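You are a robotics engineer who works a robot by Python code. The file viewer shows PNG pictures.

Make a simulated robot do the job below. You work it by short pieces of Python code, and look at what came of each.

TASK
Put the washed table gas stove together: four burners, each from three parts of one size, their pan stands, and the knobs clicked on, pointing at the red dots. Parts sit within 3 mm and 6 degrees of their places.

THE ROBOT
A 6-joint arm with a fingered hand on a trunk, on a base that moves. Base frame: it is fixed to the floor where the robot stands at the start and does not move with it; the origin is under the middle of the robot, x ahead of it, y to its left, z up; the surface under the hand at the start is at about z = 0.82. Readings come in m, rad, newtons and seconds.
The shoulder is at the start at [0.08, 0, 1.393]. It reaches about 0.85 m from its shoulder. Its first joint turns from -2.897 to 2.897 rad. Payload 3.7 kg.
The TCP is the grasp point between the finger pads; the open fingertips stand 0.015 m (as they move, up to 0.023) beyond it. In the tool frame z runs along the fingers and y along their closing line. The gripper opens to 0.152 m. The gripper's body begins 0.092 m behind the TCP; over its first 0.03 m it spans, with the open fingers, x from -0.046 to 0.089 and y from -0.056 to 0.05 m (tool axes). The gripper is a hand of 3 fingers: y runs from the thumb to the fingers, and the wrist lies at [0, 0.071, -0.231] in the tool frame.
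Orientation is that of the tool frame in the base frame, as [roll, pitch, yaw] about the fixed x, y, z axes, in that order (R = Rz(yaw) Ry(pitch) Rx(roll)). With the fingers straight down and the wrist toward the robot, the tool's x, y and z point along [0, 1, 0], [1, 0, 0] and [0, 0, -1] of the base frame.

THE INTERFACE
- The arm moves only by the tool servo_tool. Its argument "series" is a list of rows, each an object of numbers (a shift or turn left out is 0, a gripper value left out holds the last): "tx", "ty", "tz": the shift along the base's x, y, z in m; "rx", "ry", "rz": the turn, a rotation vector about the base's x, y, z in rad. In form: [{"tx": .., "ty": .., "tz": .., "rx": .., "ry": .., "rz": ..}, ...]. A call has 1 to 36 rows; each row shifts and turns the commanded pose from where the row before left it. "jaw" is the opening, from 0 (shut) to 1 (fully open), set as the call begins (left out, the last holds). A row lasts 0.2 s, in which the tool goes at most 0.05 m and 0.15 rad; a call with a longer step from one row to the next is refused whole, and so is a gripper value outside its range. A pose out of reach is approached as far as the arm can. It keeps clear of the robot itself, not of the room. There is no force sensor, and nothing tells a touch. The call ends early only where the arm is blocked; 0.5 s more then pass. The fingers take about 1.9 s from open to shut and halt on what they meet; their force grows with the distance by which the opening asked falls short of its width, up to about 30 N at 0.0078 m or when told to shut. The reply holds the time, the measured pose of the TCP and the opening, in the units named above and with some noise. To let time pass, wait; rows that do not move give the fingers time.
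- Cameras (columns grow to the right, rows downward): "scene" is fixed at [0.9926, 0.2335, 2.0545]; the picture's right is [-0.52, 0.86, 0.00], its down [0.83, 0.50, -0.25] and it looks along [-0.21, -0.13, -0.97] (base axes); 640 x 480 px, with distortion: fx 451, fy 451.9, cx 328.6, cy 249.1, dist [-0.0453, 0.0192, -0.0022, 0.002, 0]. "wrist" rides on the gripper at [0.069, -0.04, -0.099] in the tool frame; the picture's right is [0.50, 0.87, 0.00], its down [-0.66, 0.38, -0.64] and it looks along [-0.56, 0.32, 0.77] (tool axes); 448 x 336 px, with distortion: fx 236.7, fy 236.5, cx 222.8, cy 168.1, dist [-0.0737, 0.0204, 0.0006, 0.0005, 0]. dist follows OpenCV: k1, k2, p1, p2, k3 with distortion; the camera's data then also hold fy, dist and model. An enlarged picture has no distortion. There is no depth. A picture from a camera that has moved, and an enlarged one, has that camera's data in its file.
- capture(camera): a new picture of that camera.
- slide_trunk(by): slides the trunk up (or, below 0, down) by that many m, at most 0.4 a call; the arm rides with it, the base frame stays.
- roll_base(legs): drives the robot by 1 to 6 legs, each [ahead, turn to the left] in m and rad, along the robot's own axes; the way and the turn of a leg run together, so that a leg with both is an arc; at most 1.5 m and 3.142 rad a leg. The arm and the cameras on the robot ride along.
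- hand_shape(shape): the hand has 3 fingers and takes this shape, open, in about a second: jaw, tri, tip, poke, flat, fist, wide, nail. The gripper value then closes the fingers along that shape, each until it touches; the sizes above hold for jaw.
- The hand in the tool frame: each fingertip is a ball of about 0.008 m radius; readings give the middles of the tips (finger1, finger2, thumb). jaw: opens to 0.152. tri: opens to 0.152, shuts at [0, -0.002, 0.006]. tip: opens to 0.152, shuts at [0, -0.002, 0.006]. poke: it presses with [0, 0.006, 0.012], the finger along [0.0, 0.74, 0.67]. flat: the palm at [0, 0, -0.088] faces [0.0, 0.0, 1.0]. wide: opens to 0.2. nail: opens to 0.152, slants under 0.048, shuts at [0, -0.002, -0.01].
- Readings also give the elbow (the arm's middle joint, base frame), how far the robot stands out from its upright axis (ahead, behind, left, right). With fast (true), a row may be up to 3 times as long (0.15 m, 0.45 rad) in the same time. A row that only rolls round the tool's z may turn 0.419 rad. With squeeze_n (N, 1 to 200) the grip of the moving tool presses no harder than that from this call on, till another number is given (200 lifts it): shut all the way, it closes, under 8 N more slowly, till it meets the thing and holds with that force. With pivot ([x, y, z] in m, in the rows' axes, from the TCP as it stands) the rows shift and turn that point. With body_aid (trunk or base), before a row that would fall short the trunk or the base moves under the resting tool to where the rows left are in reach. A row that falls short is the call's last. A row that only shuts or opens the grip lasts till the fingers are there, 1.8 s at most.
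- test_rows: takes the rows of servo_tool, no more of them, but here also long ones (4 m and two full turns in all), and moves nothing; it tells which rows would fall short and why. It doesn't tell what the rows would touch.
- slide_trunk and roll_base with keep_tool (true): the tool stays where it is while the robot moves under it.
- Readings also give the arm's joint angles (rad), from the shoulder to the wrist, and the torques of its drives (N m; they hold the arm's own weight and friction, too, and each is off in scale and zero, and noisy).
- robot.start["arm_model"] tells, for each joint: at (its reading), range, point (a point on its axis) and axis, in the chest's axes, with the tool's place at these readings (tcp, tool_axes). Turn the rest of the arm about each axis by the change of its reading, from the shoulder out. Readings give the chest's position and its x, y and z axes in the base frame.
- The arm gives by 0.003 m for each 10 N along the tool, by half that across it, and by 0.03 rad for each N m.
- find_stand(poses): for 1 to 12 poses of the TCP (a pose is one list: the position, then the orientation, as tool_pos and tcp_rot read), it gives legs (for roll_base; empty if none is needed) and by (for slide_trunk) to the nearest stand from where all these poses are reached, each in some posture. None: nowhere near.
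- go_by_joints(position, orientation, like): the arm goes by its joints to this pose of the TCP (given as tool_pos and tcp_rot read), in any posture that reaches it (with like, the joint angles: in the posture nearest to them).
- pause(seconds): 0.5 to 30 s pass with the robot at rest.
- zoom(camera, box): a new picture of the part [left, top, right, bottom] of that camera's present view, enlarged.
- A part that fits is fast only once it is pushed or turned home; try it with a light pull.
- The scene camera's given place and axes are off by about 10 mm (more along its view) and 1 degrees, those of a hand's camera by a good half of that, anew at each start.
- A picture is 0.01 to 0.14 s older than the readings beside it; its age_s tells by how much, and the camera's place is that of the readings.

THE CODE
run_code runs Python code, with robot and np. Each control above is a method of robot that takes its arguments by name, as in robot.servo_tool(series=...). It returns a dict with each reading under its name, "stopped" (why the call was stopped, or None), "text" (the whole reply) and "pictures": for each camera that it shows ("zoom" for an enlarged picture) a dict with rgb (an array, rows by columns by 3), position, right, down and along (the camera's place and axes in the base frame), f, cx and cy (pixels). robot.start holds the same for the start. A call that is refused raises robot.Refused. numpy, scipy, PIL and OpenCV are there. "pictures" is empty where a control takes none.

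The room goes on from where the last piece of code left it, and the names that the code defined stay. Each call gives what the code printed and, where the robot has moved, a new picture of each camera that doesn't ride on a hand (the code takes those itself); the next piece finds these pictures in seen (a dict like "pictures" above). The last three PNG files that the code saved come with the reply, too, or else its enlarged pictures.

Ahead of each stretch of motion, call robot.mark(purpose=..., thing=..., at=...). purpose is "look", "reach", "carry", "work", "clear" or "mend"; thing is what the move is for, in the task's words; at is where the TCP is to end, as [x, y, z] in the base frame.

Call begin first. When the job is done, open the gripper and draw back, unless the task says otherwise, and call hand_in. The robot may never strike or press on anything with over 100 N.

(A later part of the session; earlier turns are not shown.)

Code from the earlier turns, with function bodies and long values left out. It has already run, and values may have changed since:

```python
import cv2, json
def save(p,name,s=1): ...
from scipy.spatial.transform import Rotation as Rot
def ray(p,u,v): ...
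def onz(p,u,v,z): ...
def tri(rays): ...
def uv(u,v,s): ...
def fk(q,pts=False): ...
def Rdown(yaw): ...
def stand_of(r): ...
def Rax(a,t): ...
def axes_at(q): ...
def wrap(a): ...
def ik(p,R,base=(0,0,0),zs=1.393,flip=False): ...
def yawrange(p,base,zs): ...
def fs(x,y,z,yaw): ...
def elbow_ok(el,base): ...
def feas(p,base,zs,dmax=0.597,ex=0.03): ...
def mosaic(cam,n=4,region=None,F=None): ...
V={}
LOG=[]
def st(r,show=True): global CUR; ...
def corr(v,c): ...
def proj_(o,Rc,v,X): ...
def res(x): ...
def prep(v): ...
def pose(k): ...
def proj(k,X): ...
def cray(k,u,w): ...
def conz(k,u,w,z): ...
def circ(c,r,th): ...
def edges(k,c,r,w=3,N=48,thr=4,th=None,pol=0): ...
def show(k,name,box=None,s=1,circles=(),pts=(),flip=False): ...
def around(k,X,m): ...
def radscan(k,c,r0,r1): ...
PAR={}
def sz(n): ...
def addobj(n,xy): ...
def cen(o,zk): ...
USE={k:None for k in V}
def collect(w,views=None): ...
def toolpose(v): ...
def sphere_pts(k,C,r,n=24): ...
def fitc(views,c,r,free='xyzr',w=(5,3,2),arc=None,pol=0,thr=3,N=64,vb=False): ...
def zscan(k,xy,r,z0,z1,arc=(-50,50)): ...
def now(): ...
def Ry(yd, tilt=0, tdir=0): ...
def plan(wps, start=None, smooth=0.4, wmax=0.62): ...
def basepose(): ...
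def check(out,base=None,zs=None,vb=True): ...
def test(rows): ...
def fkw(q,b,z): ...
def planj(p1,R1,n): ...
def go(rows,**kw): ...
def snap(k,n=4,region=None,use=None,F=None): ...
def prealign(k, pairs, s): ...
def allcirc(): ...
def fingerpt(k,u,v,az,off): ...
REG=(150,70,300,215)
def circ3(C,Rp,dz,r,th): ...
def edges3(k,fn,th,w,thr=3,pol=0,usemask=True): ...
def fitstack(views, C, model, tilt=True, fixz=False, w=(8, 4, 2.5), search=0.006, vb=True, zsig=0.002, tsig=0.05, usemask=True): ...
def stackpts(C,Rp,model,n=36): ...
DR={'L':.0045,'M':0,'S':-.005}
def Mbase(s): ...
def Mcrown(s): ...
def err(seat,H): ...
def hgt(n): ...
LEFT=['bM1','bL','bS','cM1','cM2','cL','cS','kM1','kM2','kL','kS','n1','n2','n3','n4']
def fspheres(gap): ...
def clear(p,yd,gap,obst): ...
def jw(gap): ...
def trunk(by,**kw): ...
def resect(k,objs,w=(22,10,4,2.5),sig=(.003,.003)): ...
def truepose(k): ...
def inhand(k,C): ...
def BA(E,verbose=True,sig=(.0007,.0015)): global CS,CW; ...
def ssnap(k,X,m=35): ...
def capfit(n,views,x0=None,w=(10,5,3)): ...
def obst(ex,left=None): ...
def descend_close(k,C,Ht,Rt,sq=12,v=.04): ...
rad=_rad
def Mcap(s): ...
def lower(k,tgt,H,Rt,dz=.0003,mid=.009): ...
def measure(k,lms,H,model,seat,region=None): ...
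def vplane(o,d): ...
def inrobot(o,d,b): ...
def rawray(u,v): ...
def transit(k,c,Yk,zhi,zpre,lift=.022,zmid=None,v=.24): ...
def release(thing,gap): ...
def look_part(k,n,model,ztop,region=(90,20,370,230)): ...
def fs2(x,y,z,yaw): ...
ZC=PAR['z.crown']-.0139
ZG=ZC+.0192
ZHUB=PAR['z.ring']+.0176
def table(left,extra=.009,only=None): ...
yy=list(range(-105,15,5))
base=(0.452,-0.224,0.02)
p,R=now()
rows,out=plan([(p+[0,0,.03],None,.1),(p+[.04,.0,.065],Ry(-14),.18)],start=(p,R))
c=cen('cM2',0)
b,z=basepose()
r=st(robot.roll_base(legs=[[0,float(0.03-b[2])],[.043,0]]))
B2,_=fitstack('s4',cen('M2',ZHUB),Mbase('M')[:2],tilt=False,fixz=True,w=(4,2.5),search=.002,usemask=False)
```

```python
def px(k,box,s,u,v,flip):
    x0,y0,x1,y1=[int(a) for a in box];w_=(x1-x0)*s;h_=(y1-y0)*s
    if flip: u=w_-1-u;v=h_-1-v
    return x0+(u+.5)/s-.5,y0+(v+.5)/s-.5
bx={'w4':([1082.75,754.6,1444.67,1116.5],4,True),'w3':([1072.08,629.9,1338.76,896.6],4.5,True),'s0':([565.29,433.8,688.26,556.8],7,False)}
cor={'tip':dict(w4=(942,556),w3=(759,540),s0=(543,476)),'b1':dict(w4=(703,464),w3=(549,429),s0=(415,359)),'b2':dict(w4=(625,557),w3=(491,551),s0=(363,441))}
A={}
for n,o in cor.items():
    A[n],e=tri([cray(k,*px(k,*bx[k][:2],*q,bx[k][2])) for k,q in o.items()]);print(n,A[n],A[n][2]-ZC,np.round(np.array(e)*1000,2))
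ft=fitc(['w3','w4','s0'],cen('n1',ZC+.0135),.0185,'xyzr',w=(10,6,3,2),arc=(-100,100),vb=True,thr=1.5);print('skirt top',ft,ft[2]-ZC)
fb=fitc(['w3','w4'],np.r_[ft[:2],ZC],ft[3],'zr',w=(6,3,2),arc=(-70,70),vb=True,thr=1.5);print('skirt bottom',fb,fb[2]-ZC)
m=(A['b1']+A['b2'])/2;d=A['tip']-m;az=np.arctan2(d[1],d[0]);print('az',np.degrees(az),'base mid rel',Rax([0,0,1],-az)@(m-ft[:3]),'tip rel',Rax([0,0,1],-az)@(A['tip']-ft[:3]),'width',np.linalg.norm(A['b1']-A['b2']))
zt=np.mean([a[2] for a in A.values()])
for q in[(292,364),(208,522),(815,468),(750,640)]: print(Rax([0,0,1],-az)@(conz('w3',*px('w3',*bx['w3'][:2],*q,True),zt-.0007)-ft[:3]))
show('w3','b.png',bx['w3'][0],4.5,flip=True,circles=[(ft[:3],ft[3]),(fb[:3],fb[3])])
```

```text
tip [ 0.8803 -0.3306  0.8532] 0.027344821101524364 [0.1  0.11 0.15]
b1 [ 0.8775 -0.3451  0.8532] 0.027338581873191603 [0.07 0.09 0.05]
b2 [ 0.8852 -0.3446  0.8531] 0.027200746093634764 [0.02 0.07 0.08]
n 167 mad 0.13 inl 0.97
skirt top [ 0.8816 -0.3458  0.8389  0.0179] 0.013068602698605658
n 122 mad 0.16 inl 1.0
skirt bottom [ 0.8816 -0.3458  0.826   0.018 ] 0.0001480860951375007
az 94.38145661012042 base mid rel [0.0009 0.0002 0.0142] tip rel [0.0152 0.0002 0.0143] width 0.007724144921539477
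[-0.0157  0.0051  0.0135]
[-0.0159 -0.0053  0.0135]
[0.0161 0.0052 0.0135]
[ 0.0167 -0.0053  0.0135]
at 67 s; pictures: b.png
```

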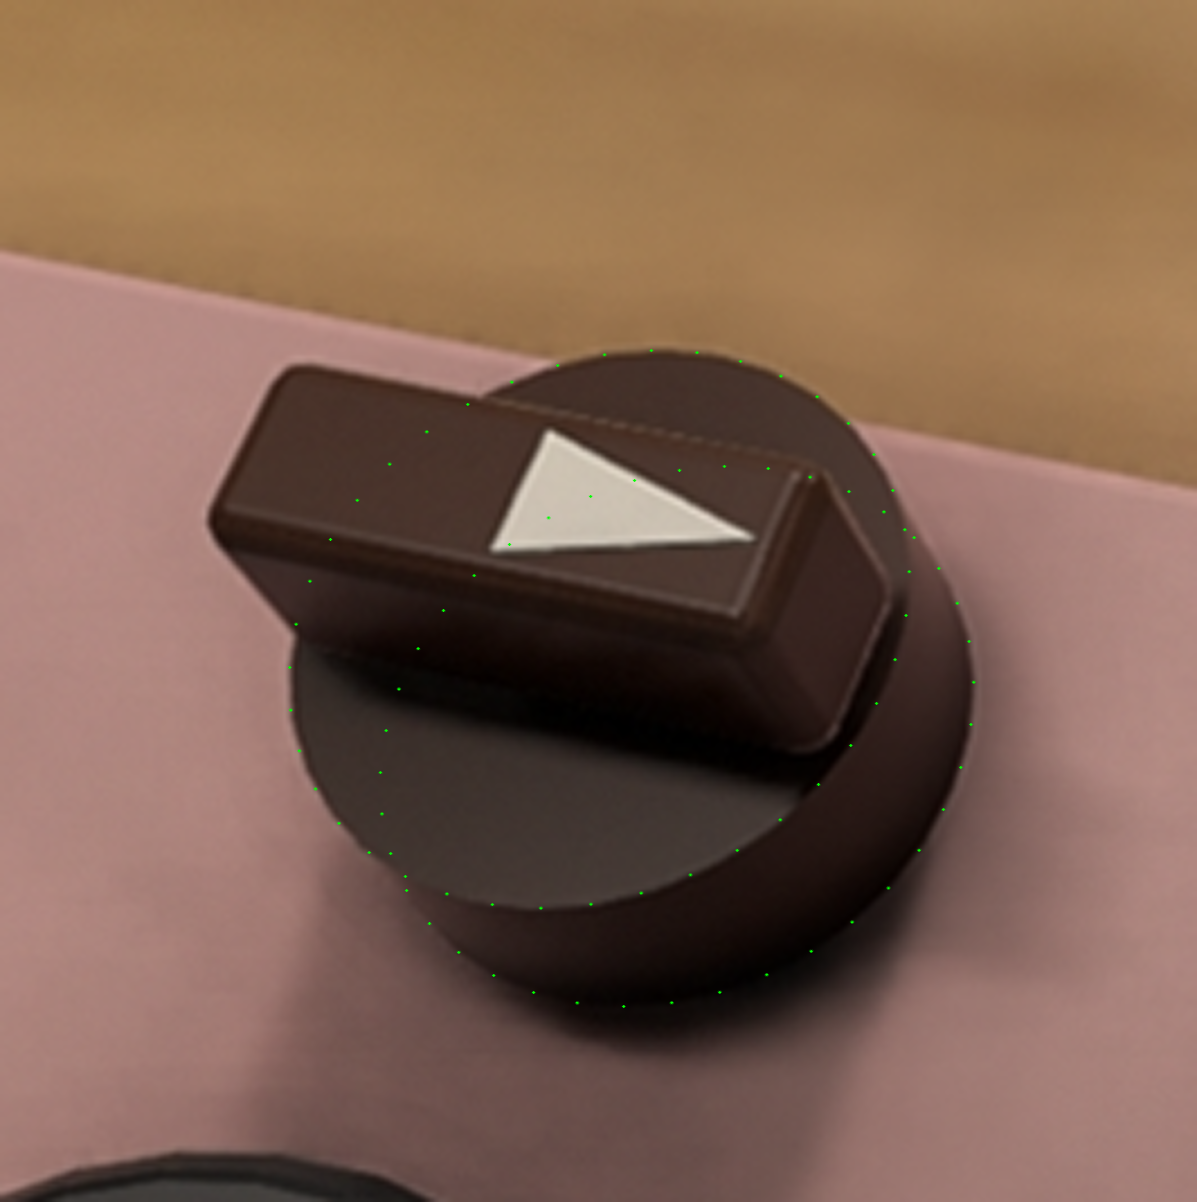

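```python
TRI=np.array([[.0154,0,.0273],[.0008,.0039,.0273],[.0008,-.0039,.0273]])
def arrow(k,c,z0,m=.024):
    # rectify the arrow's plane, return centroid and azimuth of the white triangle
    g=np.arange(-m,m,.0001);X,Y_=np.meshgrid(g,g);Pw=np.stack([X+c[0],Y_+c[1],np.full_like(X,z0+.0273)],-1);q=proj(k,Pw).astype(np.float32)
    I=cv2.remap(V[k]['rgb'],q[...,0],q[...,1],cv2.INTER_LINEAR).astype(float);I=I.min(-1)
    best=None
    n_,lab,stt,cn=cv2.connectedComponentsWithStats((I>.62*np.percentile(I[np.hypot(X,Y_)<.016],98.5)+.38*np.percentile(I[np.hypot(X,Y_)<.016],30)).astype(np.uint8))
    cand=[i for i in range(1,n_) if 2000<stt[i,4]<9500];i=min(cand,key=lambda i:np.hypot(*(cn[i]-len(g)/2)))
    pts=np.c_[X[lab==i],Y_[lab==i]];mu=pts.mean(0);w_,U=np.linalg.eigh(np.cov(pts.T));u=U[:,1]
    if (((pts-mu)@u)**3).mean()<0:u=-u
    return mu+c[:2]-u*.00567,np.degrees(np.arctan2(u[1],u[0])),len(pts)
KAZ={}
for n in('n1','n2','n3','n4'):
    for k in('s0','w2'):
        try: print(n,k,arrow(k,cen(n,0),ZC))
        except Exception as e: print(n,k,'-')
    xy,KAZ[n],_=arrow('s0',cen(n,0),ZC);addobj(n,xy)
_rad0=rad
def rad(n): return .018 if n[0]=='n' else {'b':.0246,'c':.023,'k':.025}[n[0]]+DR[sz(n)]
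def obst(ex,left=None):
    O=[]
    for n in left or LEFT:
        if n==ex: continue
        c=cen(n,0)
        if n[0]=='b': O+=[(n,c,rad(n),ZC+.0178),(n,c,rad(n)-.0105,ZC+.025)]
        elif n[0]=='n':
            a=np.radians(KAZ[n]);O.append((n,c,.018,ZC+.013));O+=[(n,c+t*np.array([np.cos(a),np.sin(a),0]),.0062,ZC+.0273) for t in np.linspace(-.012,.012,7)]
        else: O.append((n,c,rad(n),ZC+hgt(n)))
    return O
table(LEFT);print('after cM2,kM2');table([n for n in LEFT if n not in('cM2','kM2')],only=['bL','bS','cL'])
print('after bS');table([n for n in LEFT if n not in('cM2','kM2','bS')],only=['bL','cS','cL'])
print('last');table([n for n in LEFT if n not in('cM2','kM2','bS','bL','cS','cL')])
b,z=basepose()
for zs in (1.14,1.18,1.2,1.22,1.26,1.3,1.34,1.38):
    print(zs,{n:feas(cen(n,ZG),b,zs,.601) for n in LEFT if feas(cen(n,ZG),b,zs,.601)})
```

```text
n1 s0 (array([ 0.8814, -0.3459]), 94.50280252850533, 5151)
n1 w2 (array([ 0.8814, -0.3459]), 94.44575489398876, 5302)
n2 s0 (array([ 0.9893, -0.4724]), 36.48216100639857, 5315)
n2 w2 (array([ 0.9776, -0.4841]), 88.62249173419947, 7669)
n3 s0 (array([ 1.1192, -0.4728]), 82.5489165282243, 5417)
n3 w2 (array([ 1.1191, -0.4728]), 82.0778075496004, 5726)
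n4 s0 (array([ 1.1709, -0.4128]), 116.81760105612409, 5309)
n4 w2 (array([ 1.1709, -0.4128]), 117.14976030714277, 5570)
     -105 -100  -95  -90  -85  -80  -75  -70  -65  -60  -55  -50  -45  -40  -35  -30  -25  -20  -15  -10   -5    0    5   10
  bL    2    5    3    2    3    5    8   12   13   10    8    4    0   -3   -4   -4   -2    1    2    0   -1   -1   -1    1
  bS   -2   -2   -1    1    3    1    0   -1   -2   -2   -2   -1    0    1    3    6    5    2    0   -1   -2   -3   -3   -3
 cM2    9   10   12   14   17   20   18   17   17   17   16   12    9    6    4    3    2    2    3    4    6    8    9    9
  cL   14   11    8    5    3    1    0   -2   -4   -6   -6   -6   -5   -4   -1    2    5    9   13   17   18   18   16   15
  cS    5    4    3    3    4    5    7   10   12   15   13   11    8    6    4    2    1    0    0    0    1    1    3    5
 kM2    5    8   11   14   18   17   14   12   10    9    8    8    9    9    6    4    1    0   -1   -1   -1   -1    1    2
  kL   14   11    8    5    3    1    0    1    2    3    2   -2   -5   -6   -7   -8   -8   -7   -6   -6   -3    1    6   10
  kS    0   -2   -4   -4   -3   -2   -1    0    2   -2   -4   -6   -6   -5   -3    0    3    5    6    7    9   11    7    4
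  n1   -6   -7   -8   -8   -8   -8   -7   -6   -4   -2   -1    2    4    7   10   13   13   10    8    5    2    0   -2   -4
  n2    1    1    1    2    3    4    6    9   11   14   17   20   23   27   25   22   19   16   13   10    8    6    4    2
  n3   -1   -1   -1   -1    0    1    3    6    8   11    9    7    4    3    1    0   -1   -1    0    1    2    3    1    0
  n4    3    4    6    9   12   15   14   11    8    6    4    2    2    1    1    2    3    4    6    9   10    7    5    4
after cM2,kM2
     -105 -100  -95  -90  -85  -80  -75  -70  -65  -60  -55  -50  -45  -40  -35  -30  -25  -20  -15  -10   -5    0    5   10
  bL    2    5    3    2    3    5    8   12   13   10    8    4    0   -3   -4   -4   -2    1    2    0   -1   -1   -1    1
  bS   -2   -2   -1    1    3    1    0   -1   -2   -2   -2   -1    0    1    3    6    5    2    0   -1   -2   -3   -3   -3
  cL   15   15   16   12    8    4    1   -2   -4   -6   -6   -6   -5   -4   -1    2    5    9   13   17   20   18   16   15
after bS
     -105 -100  -95  -90  -85  -80  -75  -70  -65  -60  -55  -50  -45  -40  -35  -30  -25  -20  -15  -10   -5    0    5   10
  bL    7    5    3    2    3    5    8   12   13   10    8    4    0   -3   -4   -4   -2    1    5    9   14   14   11    9
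  cS    7    9   12   15   18   21   21   19   16   15   13   11    8    6    4    2    1    0    0    0    1    1    3    5
  cL   15   15   17   18   21   24   28   32   36   40   44   48   51   47   42   38   34   30   26   23   20   18   16   15
last
     -105 -100  -95  -90  -85  -80  -75  -70  -65  -60  -55  -50  -45  -40  -35  -30  -25  -20  -15  -10   -5    0    5   10
  kL   14   18   21   25   26   22   18   14   11    7    2   -2   -5   -6   -7   -8   -8   -7   -6   -6   -3    1    6   10
  kS    0   -2   -4   -4   -3   -2   -1    0    2   -2   -4   -6   -6   -5   -3    0    3    5    7   10   12   11    7    4
  n1   -6   -7   -8   -8   -8   -8   -7   -6   -4   -2   -1    2    4    7   10   13   13   10    8    5    2    0   -2   -4
  n2    1    1    1    2    3    4    6    9   11   14   17   20   23   27   25   22   19   16   13   10    8    6    4    2
  n3   11   14   17   20   24   24   20   16   13   11    9    7    4    3    1    0   -1   -1    0    1    2    4    6    8
  n4    3    4    6    9   12   15   18   21   24   27   31   34   37   38   34   30   26   21   17   14   10    7    5    4
1.14 {'bL': (-45, -10), 'bS': (-20, -15), 'cM2': (-85, -45), 'kM2': (-75, -25), 'kS': (-55, -20), 'n3': (-100, -60), 'n4': (-95, -85)}
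1.18 {'bL': (-70, -15), 'bS': (-45, 0), 'cM2': (-85, -50), 'cL': (-20, -5), 'kM2': (-80, -30), 'kS': (-75, -25), 'n3': (-100, -65)}
1.2 {'bL': (-95, -20), 'bS': (-60, 5), 'cM2': (-85, -55), 'cL': (-35, 0), 'kM2': (-80, -30), 'kS': (-105, -25), 'n3': (-100, -70)}
1.22 {'bL': (-95, -20), 'bS': (-85, 0), 'cM2': (-85, -60), 'cL': (-55, 5), 'kM2': (-80, -35), 'kS': (-105, -30), 'n2': (-50, -35), 'n3': (-100, -75)}
1.26 {'bL': (-95, -30), 'bS': (-90, -10), 'cM2': (-90, -75), 'cL': (-80, 10), 'cS': (-50, -15), 'kM2': (-80, -45), 'kS': (-105, -40), 'n2': (-105, -20), 'n3': (-105, -90)}
1.3 {'bL': (-95, -45), 'bS': (-90, -20), 'cL': (-80, 0), 'cS': (-90, 0), 'kM2': (-80, -65), 'kL': (-70, -25), 'kS': (-105, -50), 'n2': (-105, 0)}
1.34 {'bL': (-100, -60), 'bS': (-90, -35), 'cL': (-85, -15), 'cS': (-90, 30), 'kL': (-95, -10), 'kS': (-105, -65), 'n1': (-100, -25), 'n2': (-105, -15)}
1.38 {'bL': (-100, -85), 'bS': (-90, -55), 'cL': (-85, -35), 'cS': (-90, 5), 'kL': (-95, 5), 'kS': (-110, -90), 'n1': (-100, -15), 'n2': (-110, -35)}
at 67 s; pictures: none, as the robot has not moved
```

```python
c=cen('cM2',0);Yk=-75;DZ=.115
p,R=now();zpre=ZG+.02+DZ
rows,out=plan([(np.r_[c[:2],zpre],Ry(Yk),.22)],start=(p,R),smooth=.6);check(out);check([(cen('cM2',ZG),Ry(Yk))]*2,zs=basepose()[1]-DZ);t_=test(rows)
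if 'every row' in t_['text']:
    r=go(rows);r=trunk(-DZ)
    C=look_part('w24','cM2',Mcrown('M'),PAR['z.crown'])
```

```text
rows 11 unreach [] min margin 0.37 dmax 0.590 elbow zmin 1.074 elbow ahead min 0.266 max dq 0.17 q end [ 0.2276  1.0102  0.      0.7145  0.3245 -1.1014  2.6296]
rows 1 unreach [] min margin 0.40 dmax 0.595 elbow zmin 1.091 elbow ahead min 0.380 max dq 0.00 q end [ 0.2276  1.0128  0.      0.6331  0.3388 -1.0268  2.6003]
TEST every row is in reach
fingertips at the last pose, as now bent (base frame): [[1.152, -0.353, 0.974], [1.136, -0.29, 0.975], [1.197, -0.306, 0.975]]
t 69.7 tcp [ 1.1624 -0.3166  0.9833] rpy [-179.94   -0.32  -74.73] read [1.1619, -0.3172, 0.9825] gap 0.0572 chest z 1.3572 q [0.227, 1.004, 0.0, 0.737, 0.318, -1.114, 2.63] stopped None
t 71.6 trunk -> tcp [ 1.1625 -0.3167  0.8675] rpy [-179.96   -0.36  -74.8 ] chest z 1.2427 stopped None
 fit [ 1.1652 -0.3143  0.8393] tilt deg [0. 0.] n 131 mad 0.15 inl 0.99
in hand [-0.0017 -0.0032  0.0282]
at 72 s; pictures: scene, a.png
```

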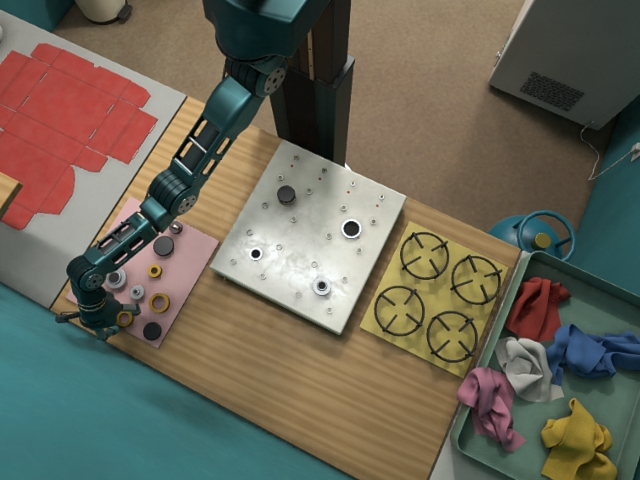

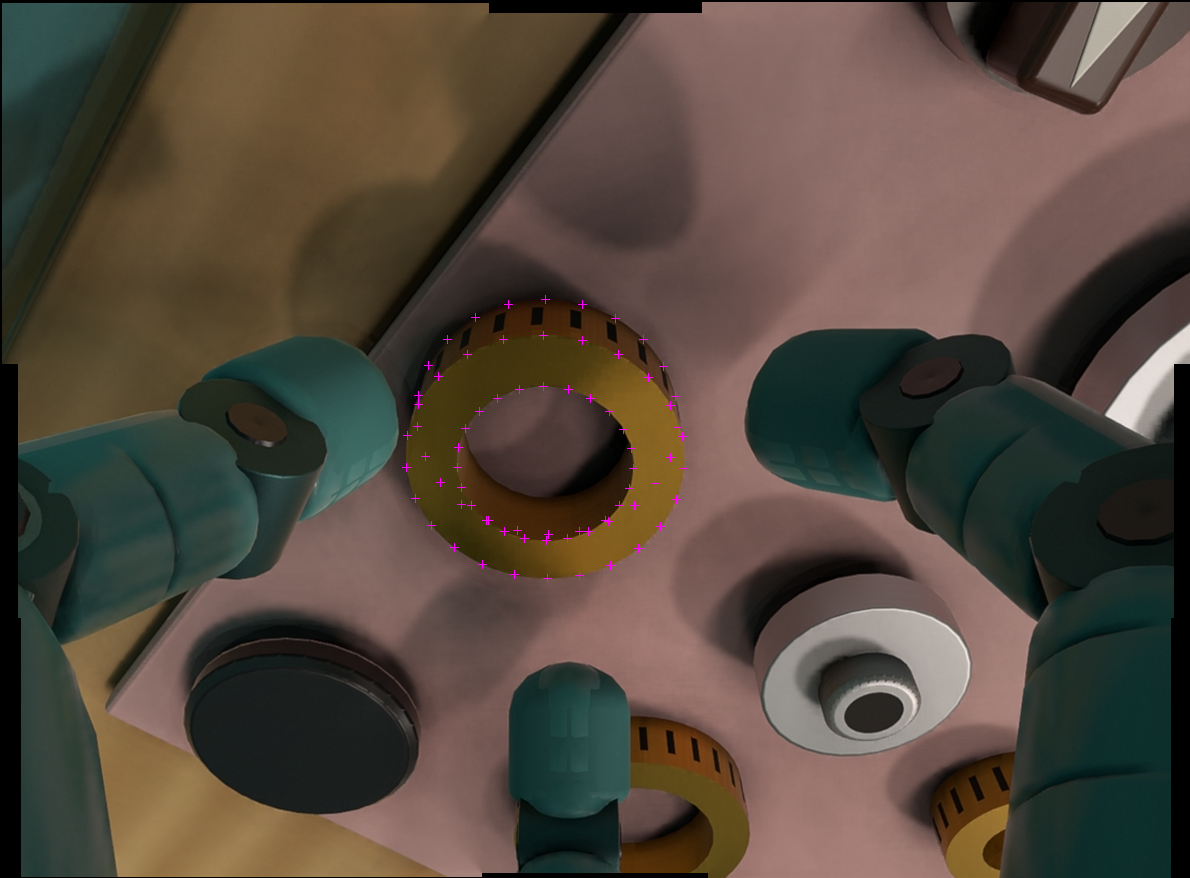

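```python
for L_ in LOG[-4:]: print(L_['t'],L_['tool_pos'],L_['joint angles'],L_['joint torques'],L_['stands out'])
snap('w24b',3,(0,0,200,250),use=set());show('w24b','a.png',s=1.3)
V['sw']=mosaic('scene',5,(20,260,230,420));show('sw','b.png',s=1.1)
```

```text
64.7 [0.8566, 0.1095, 0.963] [-0.278, 0.497, 0.0, 1.682, 0.443, -1.614, 2.564] [0.02, 15.51, 0.73, 5.6, 0.32, 0.51, 0.12] [0.64, 0.268, 0.304, 0.304]
67.0 [0.98, -0.0304, 0.9614] [-0.278, 0.496, 0.0, 1.686, 0.443, -1.616, 2.564] [0.44, 15.37, 0.82, 5.12, 0.56, 0.41, 0.08] [0.643, 0.268, 0.304, 0.304]
69.7 [1.1619, -0.3172, 0.9825] [0.227, 1.004, 0.0, 0.737, 0.318, -1.114, 2.63] [-0.09, 21.56, 0.73, 6.1, 0.28, 0.44, 0.05] [0.783, 0.268, 0.304, 0.304]
71.6 [1.1624, -0.3155, 0.8674] [0.227, 1.002, 0.0, 0.74, 0.319, -1.114, 2.628] [0.47, 21.4, 0.7, 5.48, 0.44, 0.53, 0.01] [0.783, 0.268, 0.304, 0.304]
at 72 s; pictures: a.png, b.png
```

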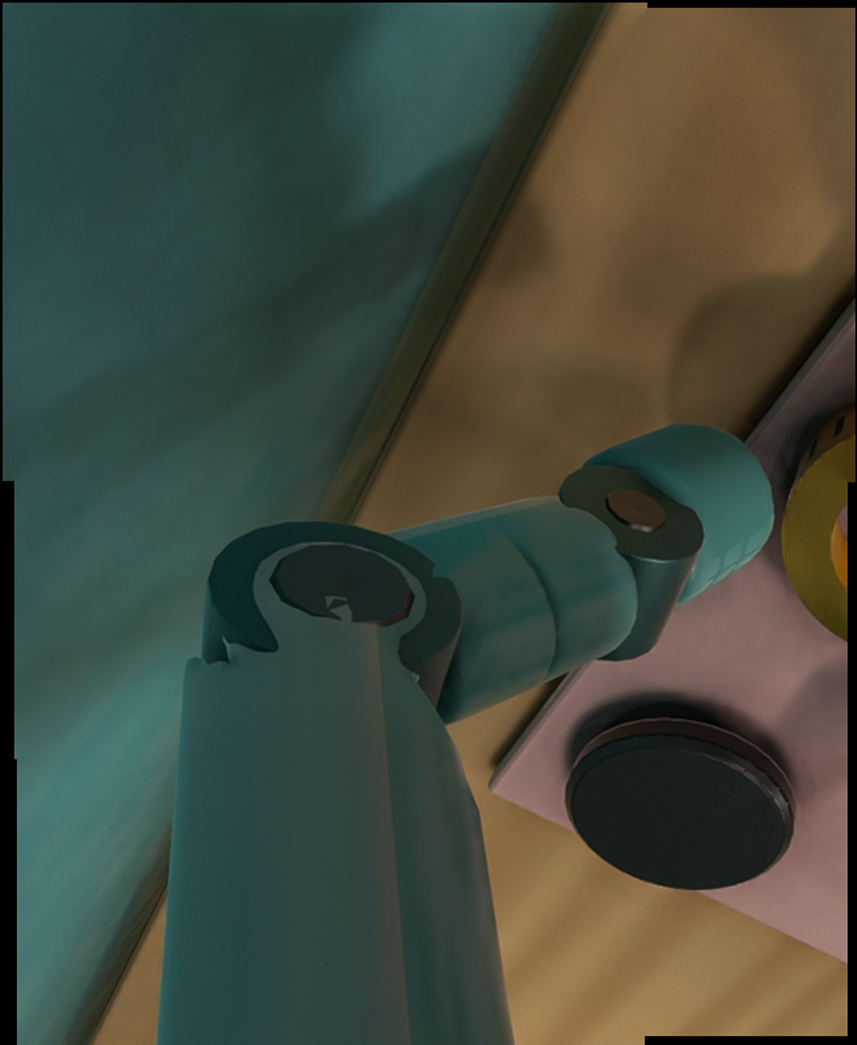

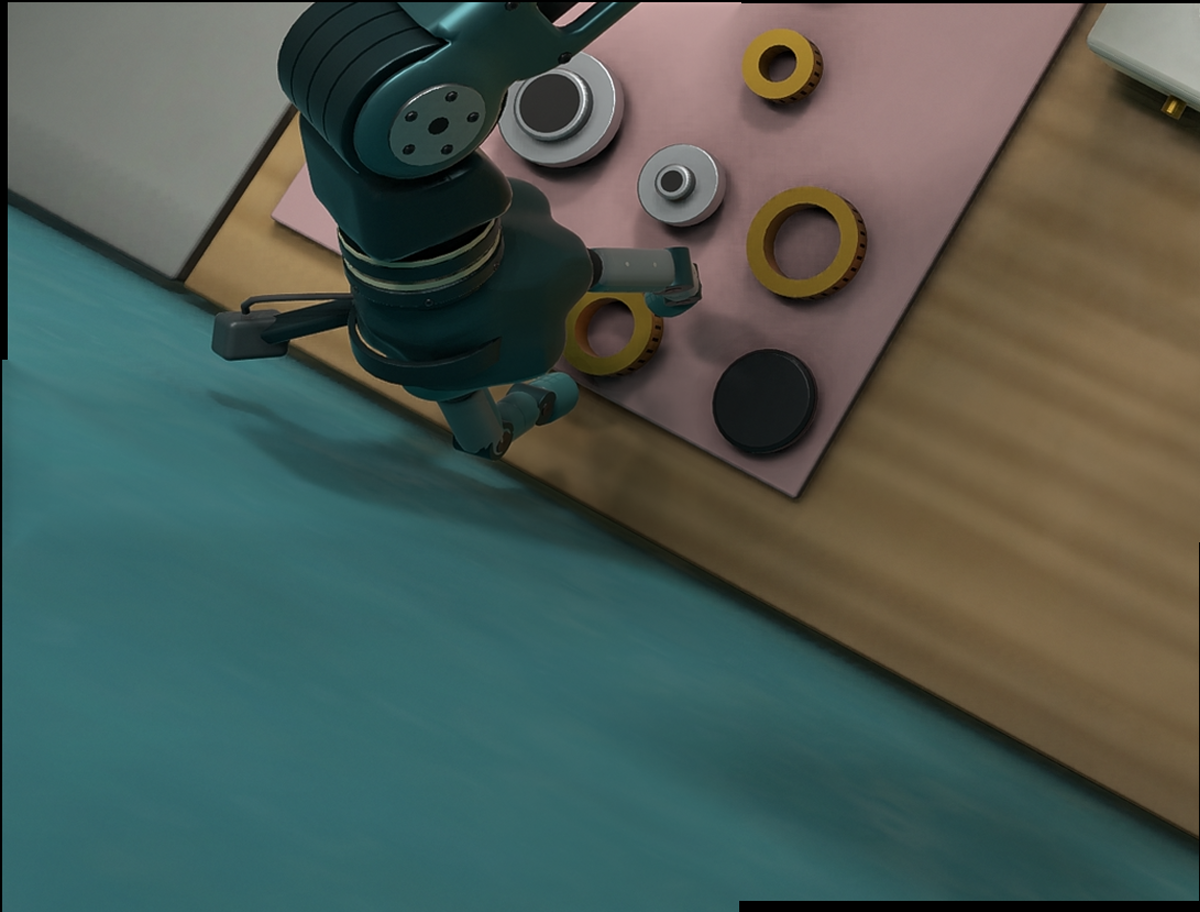

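```python
ZT=ZC-.003;a=np.radians(4.4);U_=np.array([np.cos(a),np.sin(a),0])
for nm,k,s,qs in [('wall line','w24b',1.3,[(557,5),(325,520),(88,1040)]),('inner','w24b',1.3,[(610,5),(355,525),(95,1040)]),('scene wall','sw',1.1,[(190,298),(700,581),(1195,846)]),('scene inner','sw',1.1,[(190,286),(700,571),(1195,834)])]:
    print(nm,[round(conz(k,*uv(*q,s),ZT)@U_,4) for q in qs])
p,R=truepose('w24');print('tcp u',p@U_,'ring u',cen('cM2',0)@U_,{n:round(cen(n,0)@U_,4) for n in('kM2','n4','n3')})
print('knuckle',fingerpt('w24b',*uv(208,585,1.3),np.radians(-90),.010),fingerpt('w24b',*uv(343,583,1.3),np.radians(-90),.011))
print('camera u',pose('w24')[0]@U_,pose('w24')[0]); 
for q in[(214,345),(228,362),(283,352)]: print('camera box',conz('sw',*uv(*q,1.1),pose('w24')[0][2]+.008)@U_)
print('thumb in scene',[conz('sw',*uv(*q,1.1),p[2]+.048)@U_ for q in[(456,447),(497,460)]])
print('stands out ahead',.4565+.783)
```

```text
wall line [1.2209, 1.2194, 1.2165]
inner [1.2156, 1.2148, 1.2148]
scene wall [1.2211, 1.2231, 1.2211]
scene inner [1.2162, 1.2191, 1.2164]
tcp u 1.1348124718925394 ring u 1.1389521550142678 {'kM2': 1.1342, 'n4': 1.1358, 'n3': 1.0796}
knuckle (0.0695, -0.0482) (0.0621, -0.0436)
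camera u 1.1873326874194223 [ 1.2197 -0.375   0.9754]
camera box 1.204950423072079
camera box 1.208247781901828
camera box 1.1940798609017749
thumb in scene [1.2063183371997932, 1.2028263433919875]
stands out ahead 1.2395
at 72 s; pictures: none, as the robot has not moved
```

```python
Yk=-77
r=descend_close('w24',C,[0,-.0005,.0056],Ry(Yk))
def held(k,Hg,model):
    snap(k,region=REG,use=set());p,R=truepose(k);C,Rp=fitstack(k,p+R@np.array(Hg),model,usemask=False);H=inhand(k,C);print('in hand',H)
    show(k,'a.png',s=1,pts=stackpts(C,Rp,model,24));return H
H=held('w25',[0,.002,.0056],Mcrown('M'))
```

```text
rows 5 unreach [] min margin 0.35 dmax 0.597 elbow zmin 1.091 elbow ahead min 0.380 max dq 0.03 q end [ 0.2216  1.0257  0.      0.6013  0.3157 -0.9959  2.6387]
t 72.9 tcp [ 1.1662 -0.3158  0.8449] rpy [-179.96    0.24  -77.14] read [1.1642, -0.3151, 0.8442] gap 0.0568 chest z 1.2427 q [0.222, 1.018, 0.0, 0.62, 0.316, -1.005, 2.646] stopped None
[0.12, 21.81, 0.8, 5.52, 0.35, 0.54, 0.03]
t 74.3 tcp [ 1.166  -0.3146  0.8449] rpy [-180.      0.15  -77.1 ] read [1.1642, -0.3137, 0.8441] gap 0.0407 chest z 1.2426 q [0.222, 1.018, 0.0, 0.62, 0.316, -1.004, 2.644] stopped None
[[0.0251, 0.0142, 0.0065], [-0.0242, 0.0136, 0.0044], [0.0001, -0.0264, 0.0056]] [0.48, 22.31, 0.72, 6.08, 0.38, 0.55, 0.04]
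 fit [ 1.1649 -0.3152  0.8401] tilt deg [0.19 0.35] n 119 mad 0.14 inl 0.98
in hand [0.0003 0.0012 0.0048]
at 74 s; pictures: scene, a.png
```

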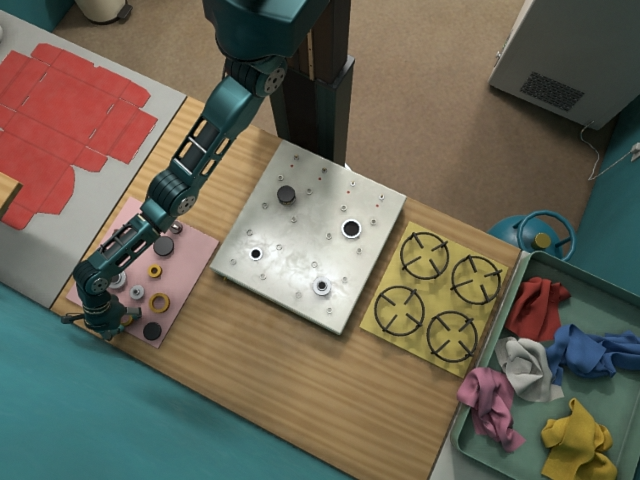

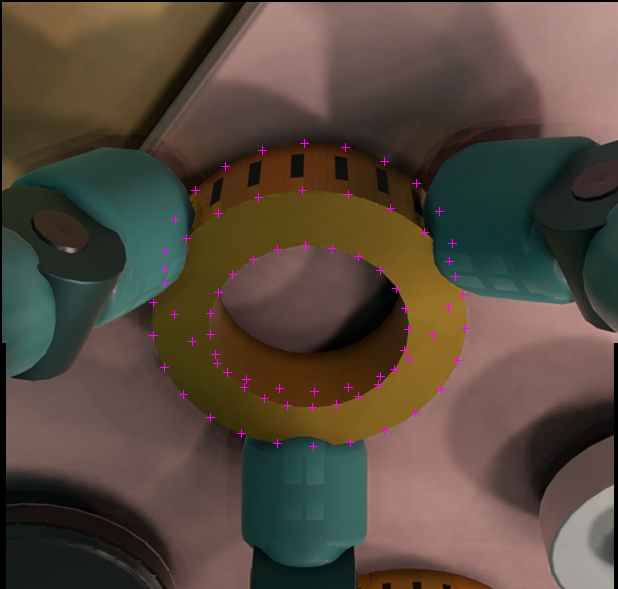

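```python
def carry(thing,seat,H,yaw,DZ=0,zhi=.942,above=.016,y_mid=.8,run=True):
    Rt=Ry(yaw);tp=seat-Rt@H
    robot.mark(purpose='carry',thing=thing,at=[float(a) for a in tp])
    if DZ: trunk(DZ)
    p,R=now();d=tp[:2]-p[:2];d/=np.linalg.norm(d);y0=np.degrees(Rot.from_matrix(R).as_euler('xyz')[2]);wps=[]
    if p[2]<.89: wps.append((np.r_[p[:2],.893],None,.12))
    if p[2]<.93: wps.append((np.r_[p[:2]+d*.06,zhi-.005],Ry(y0+.12*(yaw-y0)),.2))
    wps+=[(np.r_[tp[:2]-d*.045,max(zhi,tp[2]+above+.004)],Rt,.24),(tp+[0,0,above],None,.1)]
    rows,out=plan(wps,start=(p,R),smooth=.5);check(out);t_=test(rows)
    if 'every row' in t_['text'] and run: go(rows);return True
    return False
LEFT.remove('cM2')
seat=np.r_[.6*B2[:2]+.4*cen('M2',0)[:2],ZHUB+.0068]
if carry('medium burner ring',seat,H,-12,DZ=.11):
    C,H=measure('w26',{'M2a','M2c','M2d'},H,Mcrown('M'),seat)
```

```text
t 76.3 trunk -> tcp [ 1.1659 -0.3143  0.9531] rpy [-179.99    0.26  -77.16] chest z 1.3499 stopped None
rows 16 unreach [] min margin 0.33 dmax 0.598 elbow zmin 1.038 elbow ahead min 0.185 max dq 0.23 q end [-0.7396  0.3269  0.      1.8631  0.3661 -1.5805  2.6712]
TEST every row is in reach
fingertips at the last pose, as now bent (base frame): [[0.837, 0.092, 0.926], [0.789, 0.102, 0.926], [0.821, 0.137, 0.926]]
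t 79.7 tcp [0.8169 0.1089 0.9323] rpy [-179.93   -0.07  -12.17] read [0.8157, 0.1103, 0.9313] gap 0.0407 chest z 1.35 q [-0.745, 0.325, 0.0, 1.871, 0.363, -1.58, 2.677] stopped None
 resect w26 world shift mm [0.18 1.43 0.26] rot mrad [ 1.29 -0.08  1.44] n 137 mad 0.23
 fit [0.8173 0.1094 0.9278] tilt deg [-0.17 -0.05] n 129 mad 0.20 inl 0.99
 in hand [0.0003 0.0009 0.0047] part-seat [-0.79  0.49 17.78]
at 80 s; pictures: scene, a.png
```

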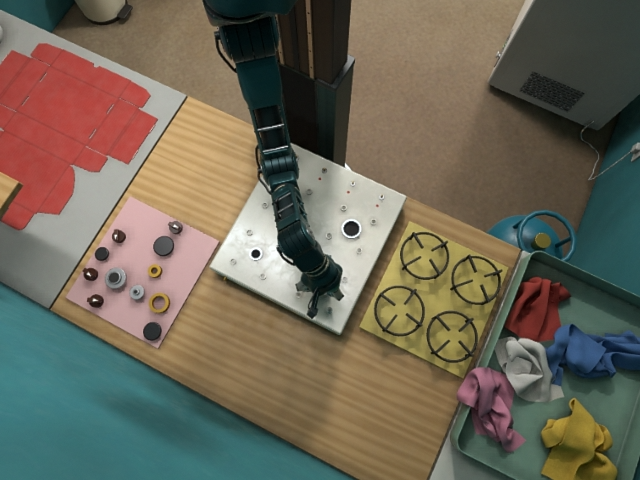

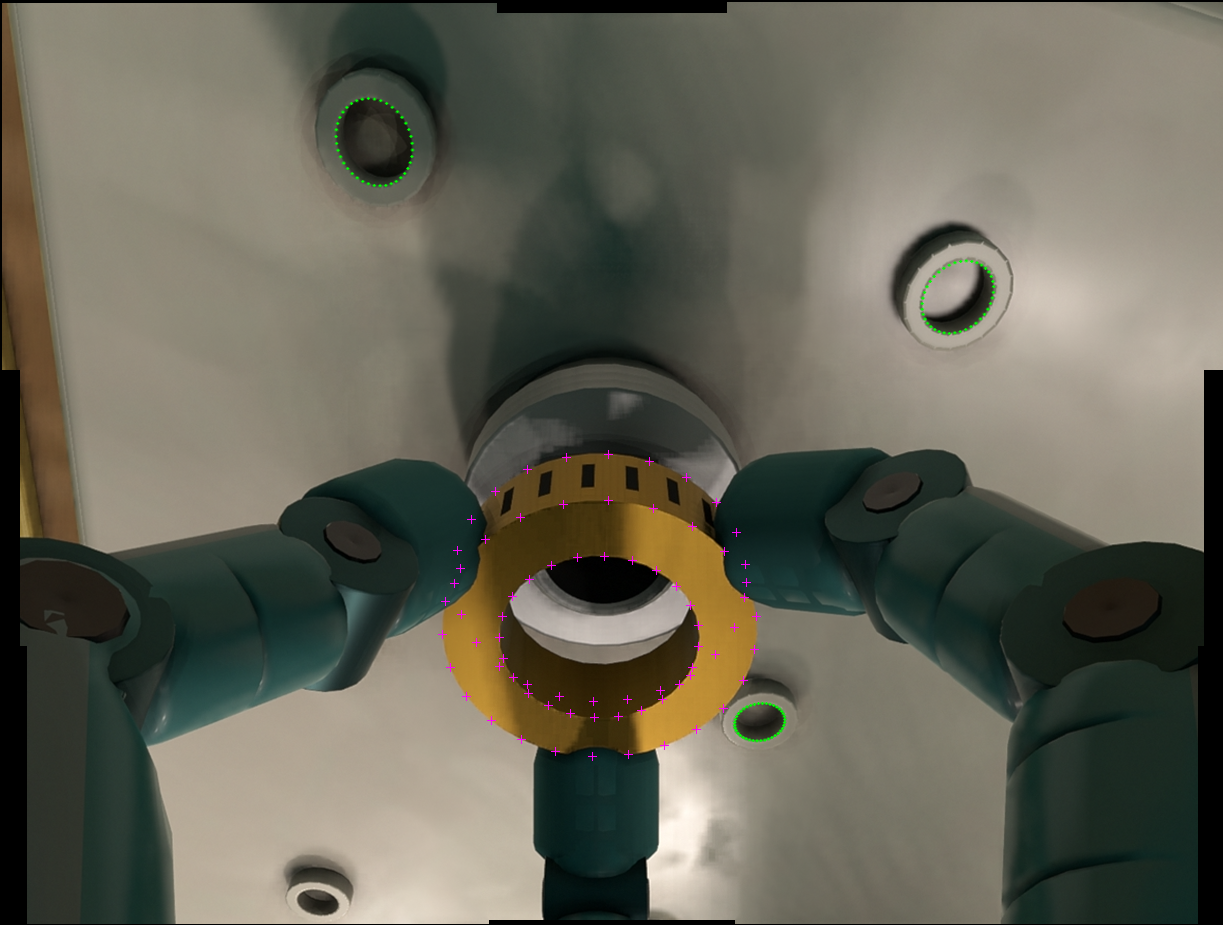

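```python
r=lower('w26',seat,H,Ry(-12))
C,H=measure('w27',{'M2a','M2c','M2d'},H,Mcrown('M'),seat)
```

```text
t 81.2 tcp [0.8175 0.1091 0.9156] rpy [-179.79    0.05  -12.08] read [0.8163, 0.1102, 0.9139] gap 0.0407 chest z 1.35 q [-0.744, 0.302, 0.0, 1.831, 0.365, -1.52, 2.653] stopped None
[0.42, 12.63, 0.81, 5.34, 0.39, 0.53, 0.02]
 resect w27 world shift mm [ 0.2   0.91 -1.05] rot mrad [ 1.02 -0.59  0.17] n 138 mad 0.27
 fit [0.8179 0.1091 0.9098] tilt deg [0.17 0.05] n 127 mad 0.17 inl 0.98
 in hand [0.0003 0.001  0.0047] part-seat [-0.2   0.2  -0.22]
at 81 s; pictures: scene, a.png
```

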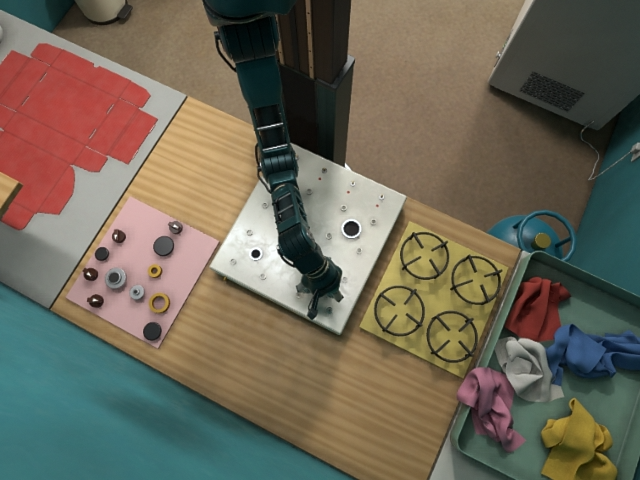

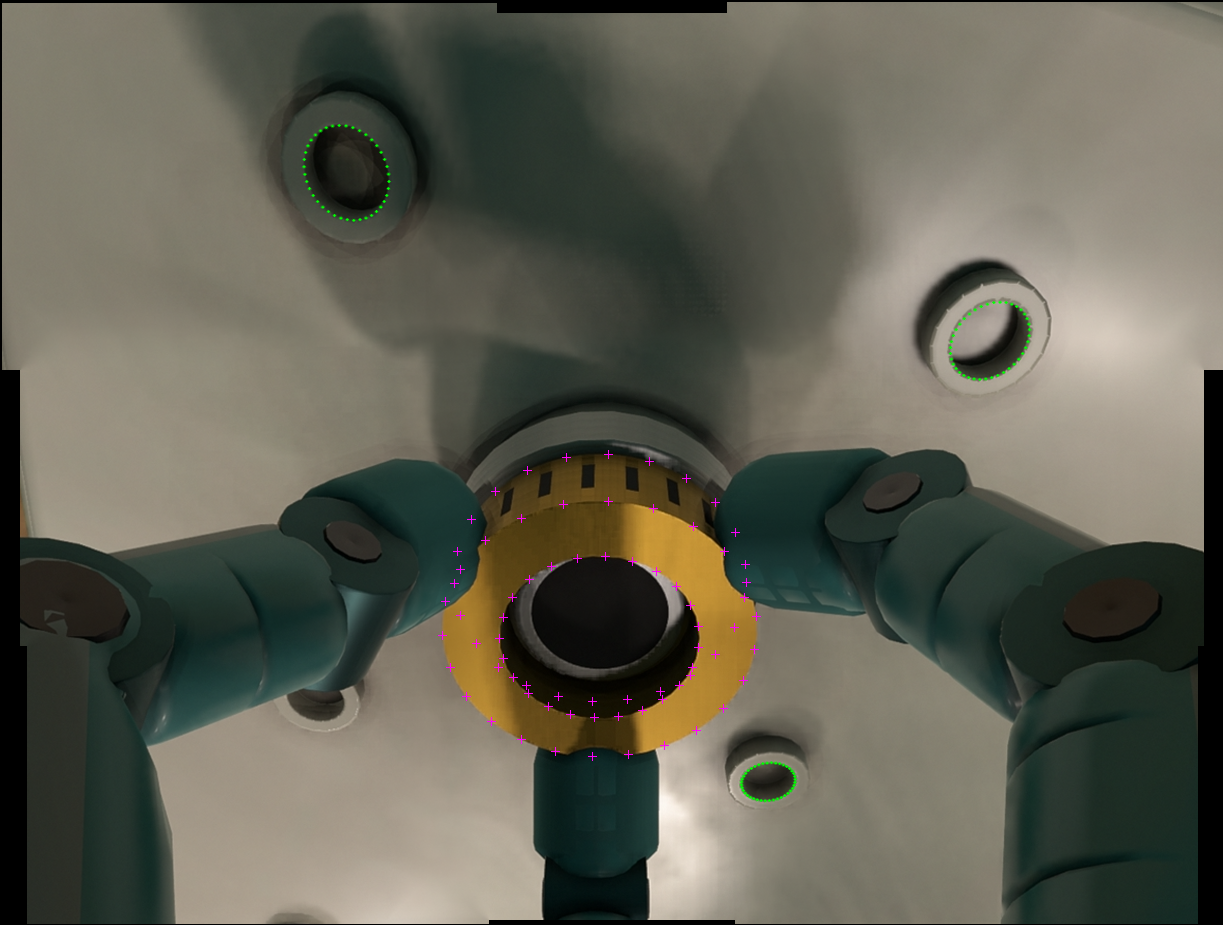

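```python
def wallgap(out):
    S=[(np.array([.066,0,-.046]),.009)];g=9
    for p,R in out:
        for az in(30,150,270):
            a=np.radians(az);g=min(g,1.2165-((p+R@np.array([.062*np.cos(a),.062*np.sin(a),-.046]))@U_+.0125))
        g=min(g,1.2165-((p+R@np.array([.0735,-.0425,-.112]))@U_+.019))
    return g
def reach(k,thing_old,thing,n,Yk,gap,DZ,zhi=.948,up=.02,lift=.022):
    c=cen(n,0);zpre=ZG+up+DZ
    p,R=truepose(k);d=c[:2]-p[:2];d/=np.linalg.norm(d);y0=np.degrees(Rot.from_matrix(R).as_euler('xyz')[2])
    wps=[(p+[0,0,lift],None,.08),(np.r_[p[:2]+d*.04,max(zhi,p[2]+lift)],Ry(y0+.1*(Yk-y0)),.18)]
    if zpre>.91: wps+=[(np.r_[c[:2]-d*.04,zpre+.003],Ry(Yk),.24),(np.r_[c[:2],zpre],None,.15)]
    else: wps+=[(np.r_[c[:2]-d*.045,.915],Ry(Yk),.24),(np.r_[c[:2],zpre+.02],None,.15),(np.r_[c[:2],zpre],None,.08)]
    rows,out=plan(wps,start=(p,R));check(out);check([(cen(n,ZG),Ry(Yk))]*2,zs=basepose()[1]-DZ);t_=test(rows);wg=wallgap(out);print('wall gap',wg)
    if 'every row' not in t_['text'] or wg<.004: return False
    release(thing_old,gap)
    robot.mark(purpose='reach',thing=thing,at=[float(c[0]),float(c[1]),float(ZG)])
    go(rows)
    if DZ: trunk(-DZ)
    return True
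Yk=-73
if reach('w27','medium burner ring','medium burner cap','kM2',Yk,.059,.075):
    C=look_part('w28','kM2',Mcap('M'),ZC+.0127)
    ssnap('s5',cen('M2',.9));CR2,_=fitstack('s5',seat,Mcrown('M')[:2],tilt=False,fixz=True,w=(4,2.5),search=.002,usemask=False);print('crown - ring',(CR2-cen('M2',ZHUB))*1000)
```

```text
rows 15 unreach [] min margin 0.19 dmax 0.584 elbow zmin 1.035 elbow ahead min 0.180 max dq 0.19 q end [ 0.0825  0.9114  0.      0.8     0.2544 -1.0575  2.7438]
rows 1 unreach [] min margin 0.28 dmax 0.590 elbow zmin 1.095 elbow ahead min 0.371 max dq 0.00 q end [ 0.0825  0.9152  0.      0.7162  0.2671 -0.9802  2.7196]
TEST every row is in reach
fingertips at the last pose, as now bent (base frame): [[1.147, -0.255, 0.934], [1.133, -0.21, 0.934], [1.18, -0.22, 0.933]]
wall gap 0.005777870129139995
t 82.5 tcp [0.8176 0.1094 0.9156] rpy [-179.78    0.04  -12.08] read [0.8164, 0.1104, 0.914] gap 0.0588 chest z 1.35 q [-0.744, 0.302, 0.0, 1.831, 0.365, -1.52, 2.653] stopped None
t 86.0 tcp [ 1.1546 -0.23    0.9419] rpy [179.75  -0.27 -72.85] read [1.1535, -0.2289, 0.9406] gap 0.0588 chest z 1.35 q [0.08, 0.904, 0.0, 0.819, 0.248, -1.07, 2.745] stopped None
t 87.5 trunk -> tcp [ 1.156  -0.2279  0.8648] rpy [179.85  -0.15 -72.74] chest z 1.2769 stopped None
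 fit [ 1.1545 -0.2256  0.8365] tilt deg [-0. -0.] n 74 mad 0.47 inl 0.89
in hand [-0.0026  0.0006  0.0283]
 fit [0.8179 0.1094 0.91  ] tilt deg [-0.  0.] n 117 mad 0.17 inl 0.90
crown - ring [-0.4725  0.7387  6.8   ]
at 88 s; pictures: scene, a.png
```

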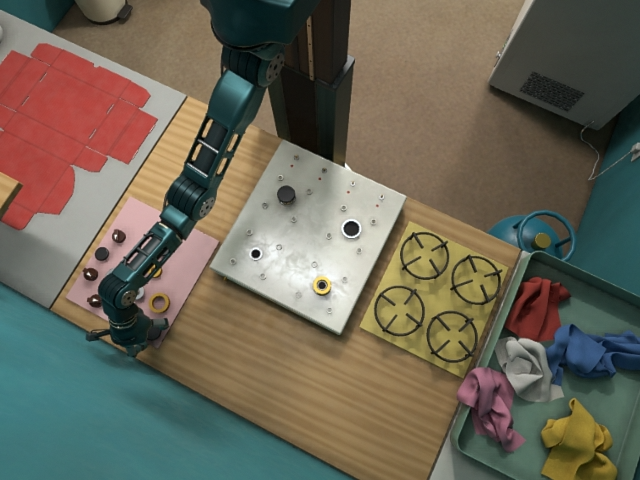

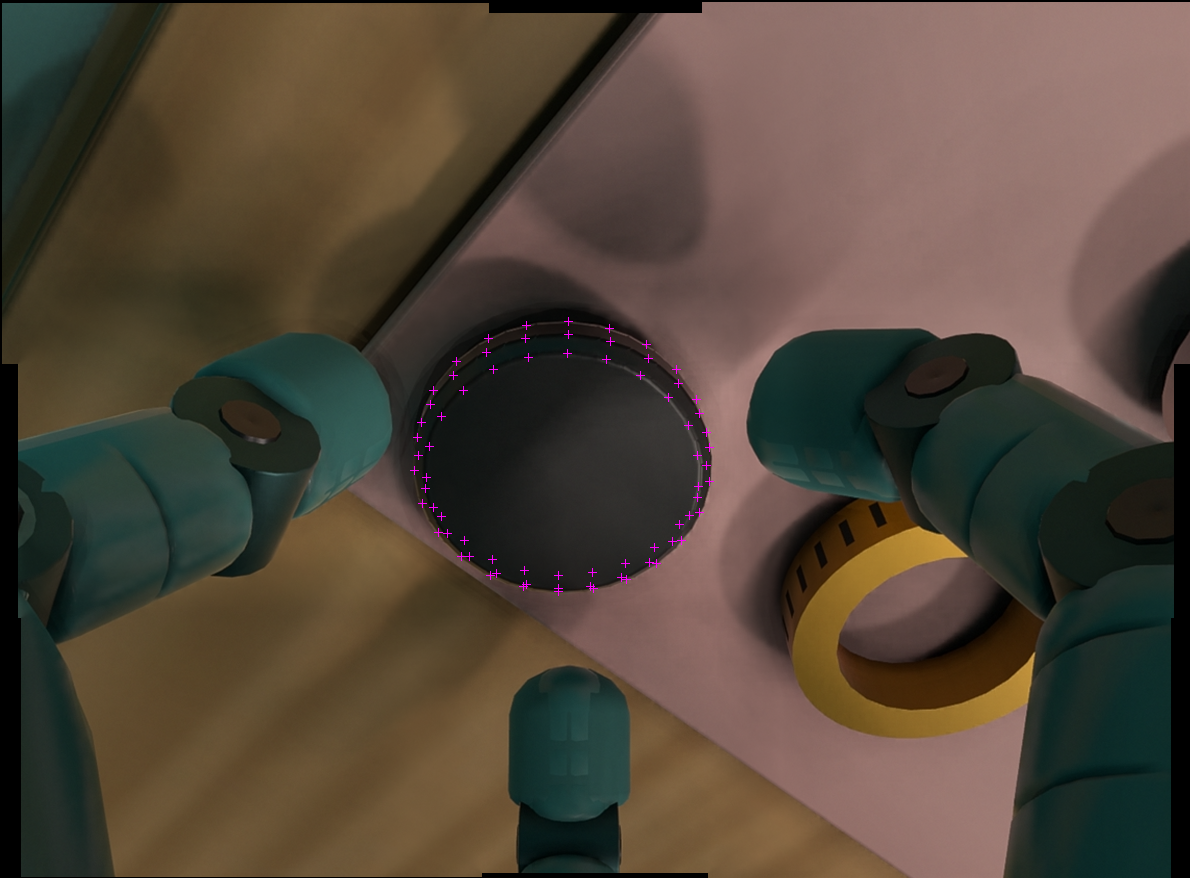

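```python
resect('w28',{'cL'},w=(20,8,4,2.5),sig=(.001,.0015))
C,_=fitstack('w28',cen('kM2',ZC+.0127),Mcap('M'),tilt=False,usemask=False,zsig=.0004);print(inhand('w28',C),cen('kM2',ZC+.0127))
r=descend_close('w28',C,[0,.0003,.0066],Ry(Yk))
H=held('w29',[0,.002,.0066],Mcap('M'))
```

```text
resect w28 world shift mm [-0.04 -1.48  0.92] rot mrad [-0.38  0.63  0.45] n 69 mad 0.22
 fit [ 1.1547 -0.2274  0.8381] tilt deg [-0. -0.] n 77 mad 0.53 inl 0.71
[-0.0024  0.0004  0.0277] [ 1.1552 -0.2286  0.8386]
rows 4 unreach [] min margin 0.26 dmax 0.590 elbow zmin 1.094 elbow ahead min 0.369 max dq 0.03 q end [ 0.0778  0.9079  0.      0.7232  0.2638 -0.9786  2.7249]
t 88.7 tcp [ 1.1539 -0.2265  0.8451] rpy [179.7   -0.18 -73.28] read [1.1529, -0.2254, 0.8436] gap 0.0593 chest z 1.2769 q [0.073, 0.904, 0.0, 0.728, 0.251, -0.979, 2.737] stopped None
[0.83, 19.85, 0.76, 5.88, 0.28, 0.46, -0.01]
t 89.6 tcp [ 1.1538 -0.2275  0.8446] rpy [179.84  -0.29 -73.36] read [1.1518, -0.227, 0.8435] gap 0.0494 chest z 1.2769 q [0.075, 0.902, 0.0, 0.731, 0.251, -0.981, 2.735] stopped None
[[0.0264, 0.0146, 0.0056], [-0.027, 0.0149, 0.0057], [0.0001, -0.0355, 0.0066]] [0.38, 20.61, 0.73, 5.18, 0.2, 0.41, 0.14]
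 fit [ 1.155  -0.2269  0.8378] tilt deg [-0.59 -0.06] n 76 mad 0.51 inl 0.82
in hand [-0.0003 -0.0013  0.0067]
at 90 s; pictures: scene, a.png
```

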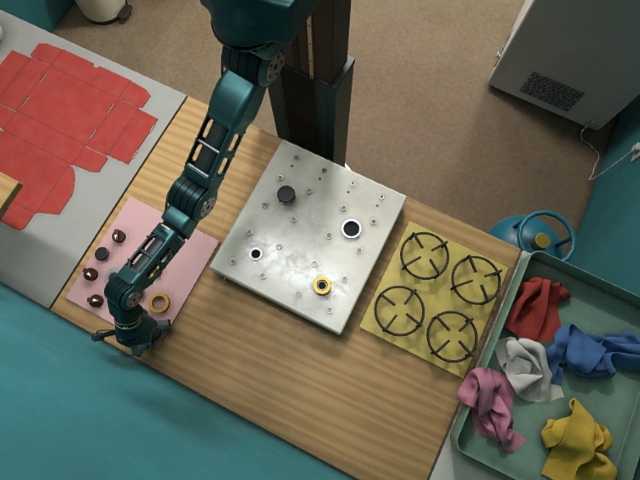

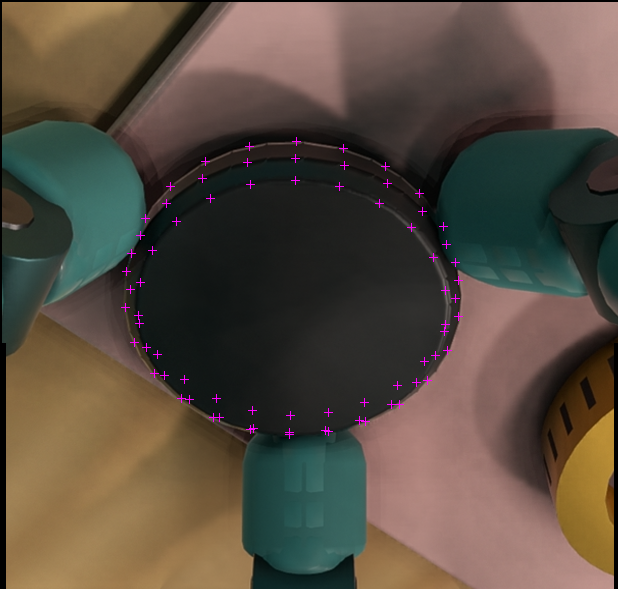

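```python
r=go([dict(tz=.0015),{}],jaw=0);print(r['fingertips'],r['joint torques'])
H=held('w30',[0,.001,.0066],Mcap('M'))
```

```text
t 90.3 tcp [ 1.1542 -0.2271  0.8445] rpy [179.78  -0.25 -73.36] read [1.1521, -0.2267, 0.8434] gap 0.048 chest z 1.2769 q [0.075, 0.902, 0.0, 0.731, 0.251, -0.981, 2.737] stopped None
[[0.0254, 0.0139, 0.0051], [-0.0262, 0.0146, 0.0053], [0.0, -0.0325, 0.0054]] [0.26, 22.42, 0.93, 5.83, 0.25, 0.55, 0.04]
 fit [ 1.155  -0.2262  0.8384] tilt deg [-1.29  0.84] n 71 mad 0.48 inl 0.86
in hand [-0.0007 -0.0011  0.006 ]
at 90 s; pictures: scene, a.png
```

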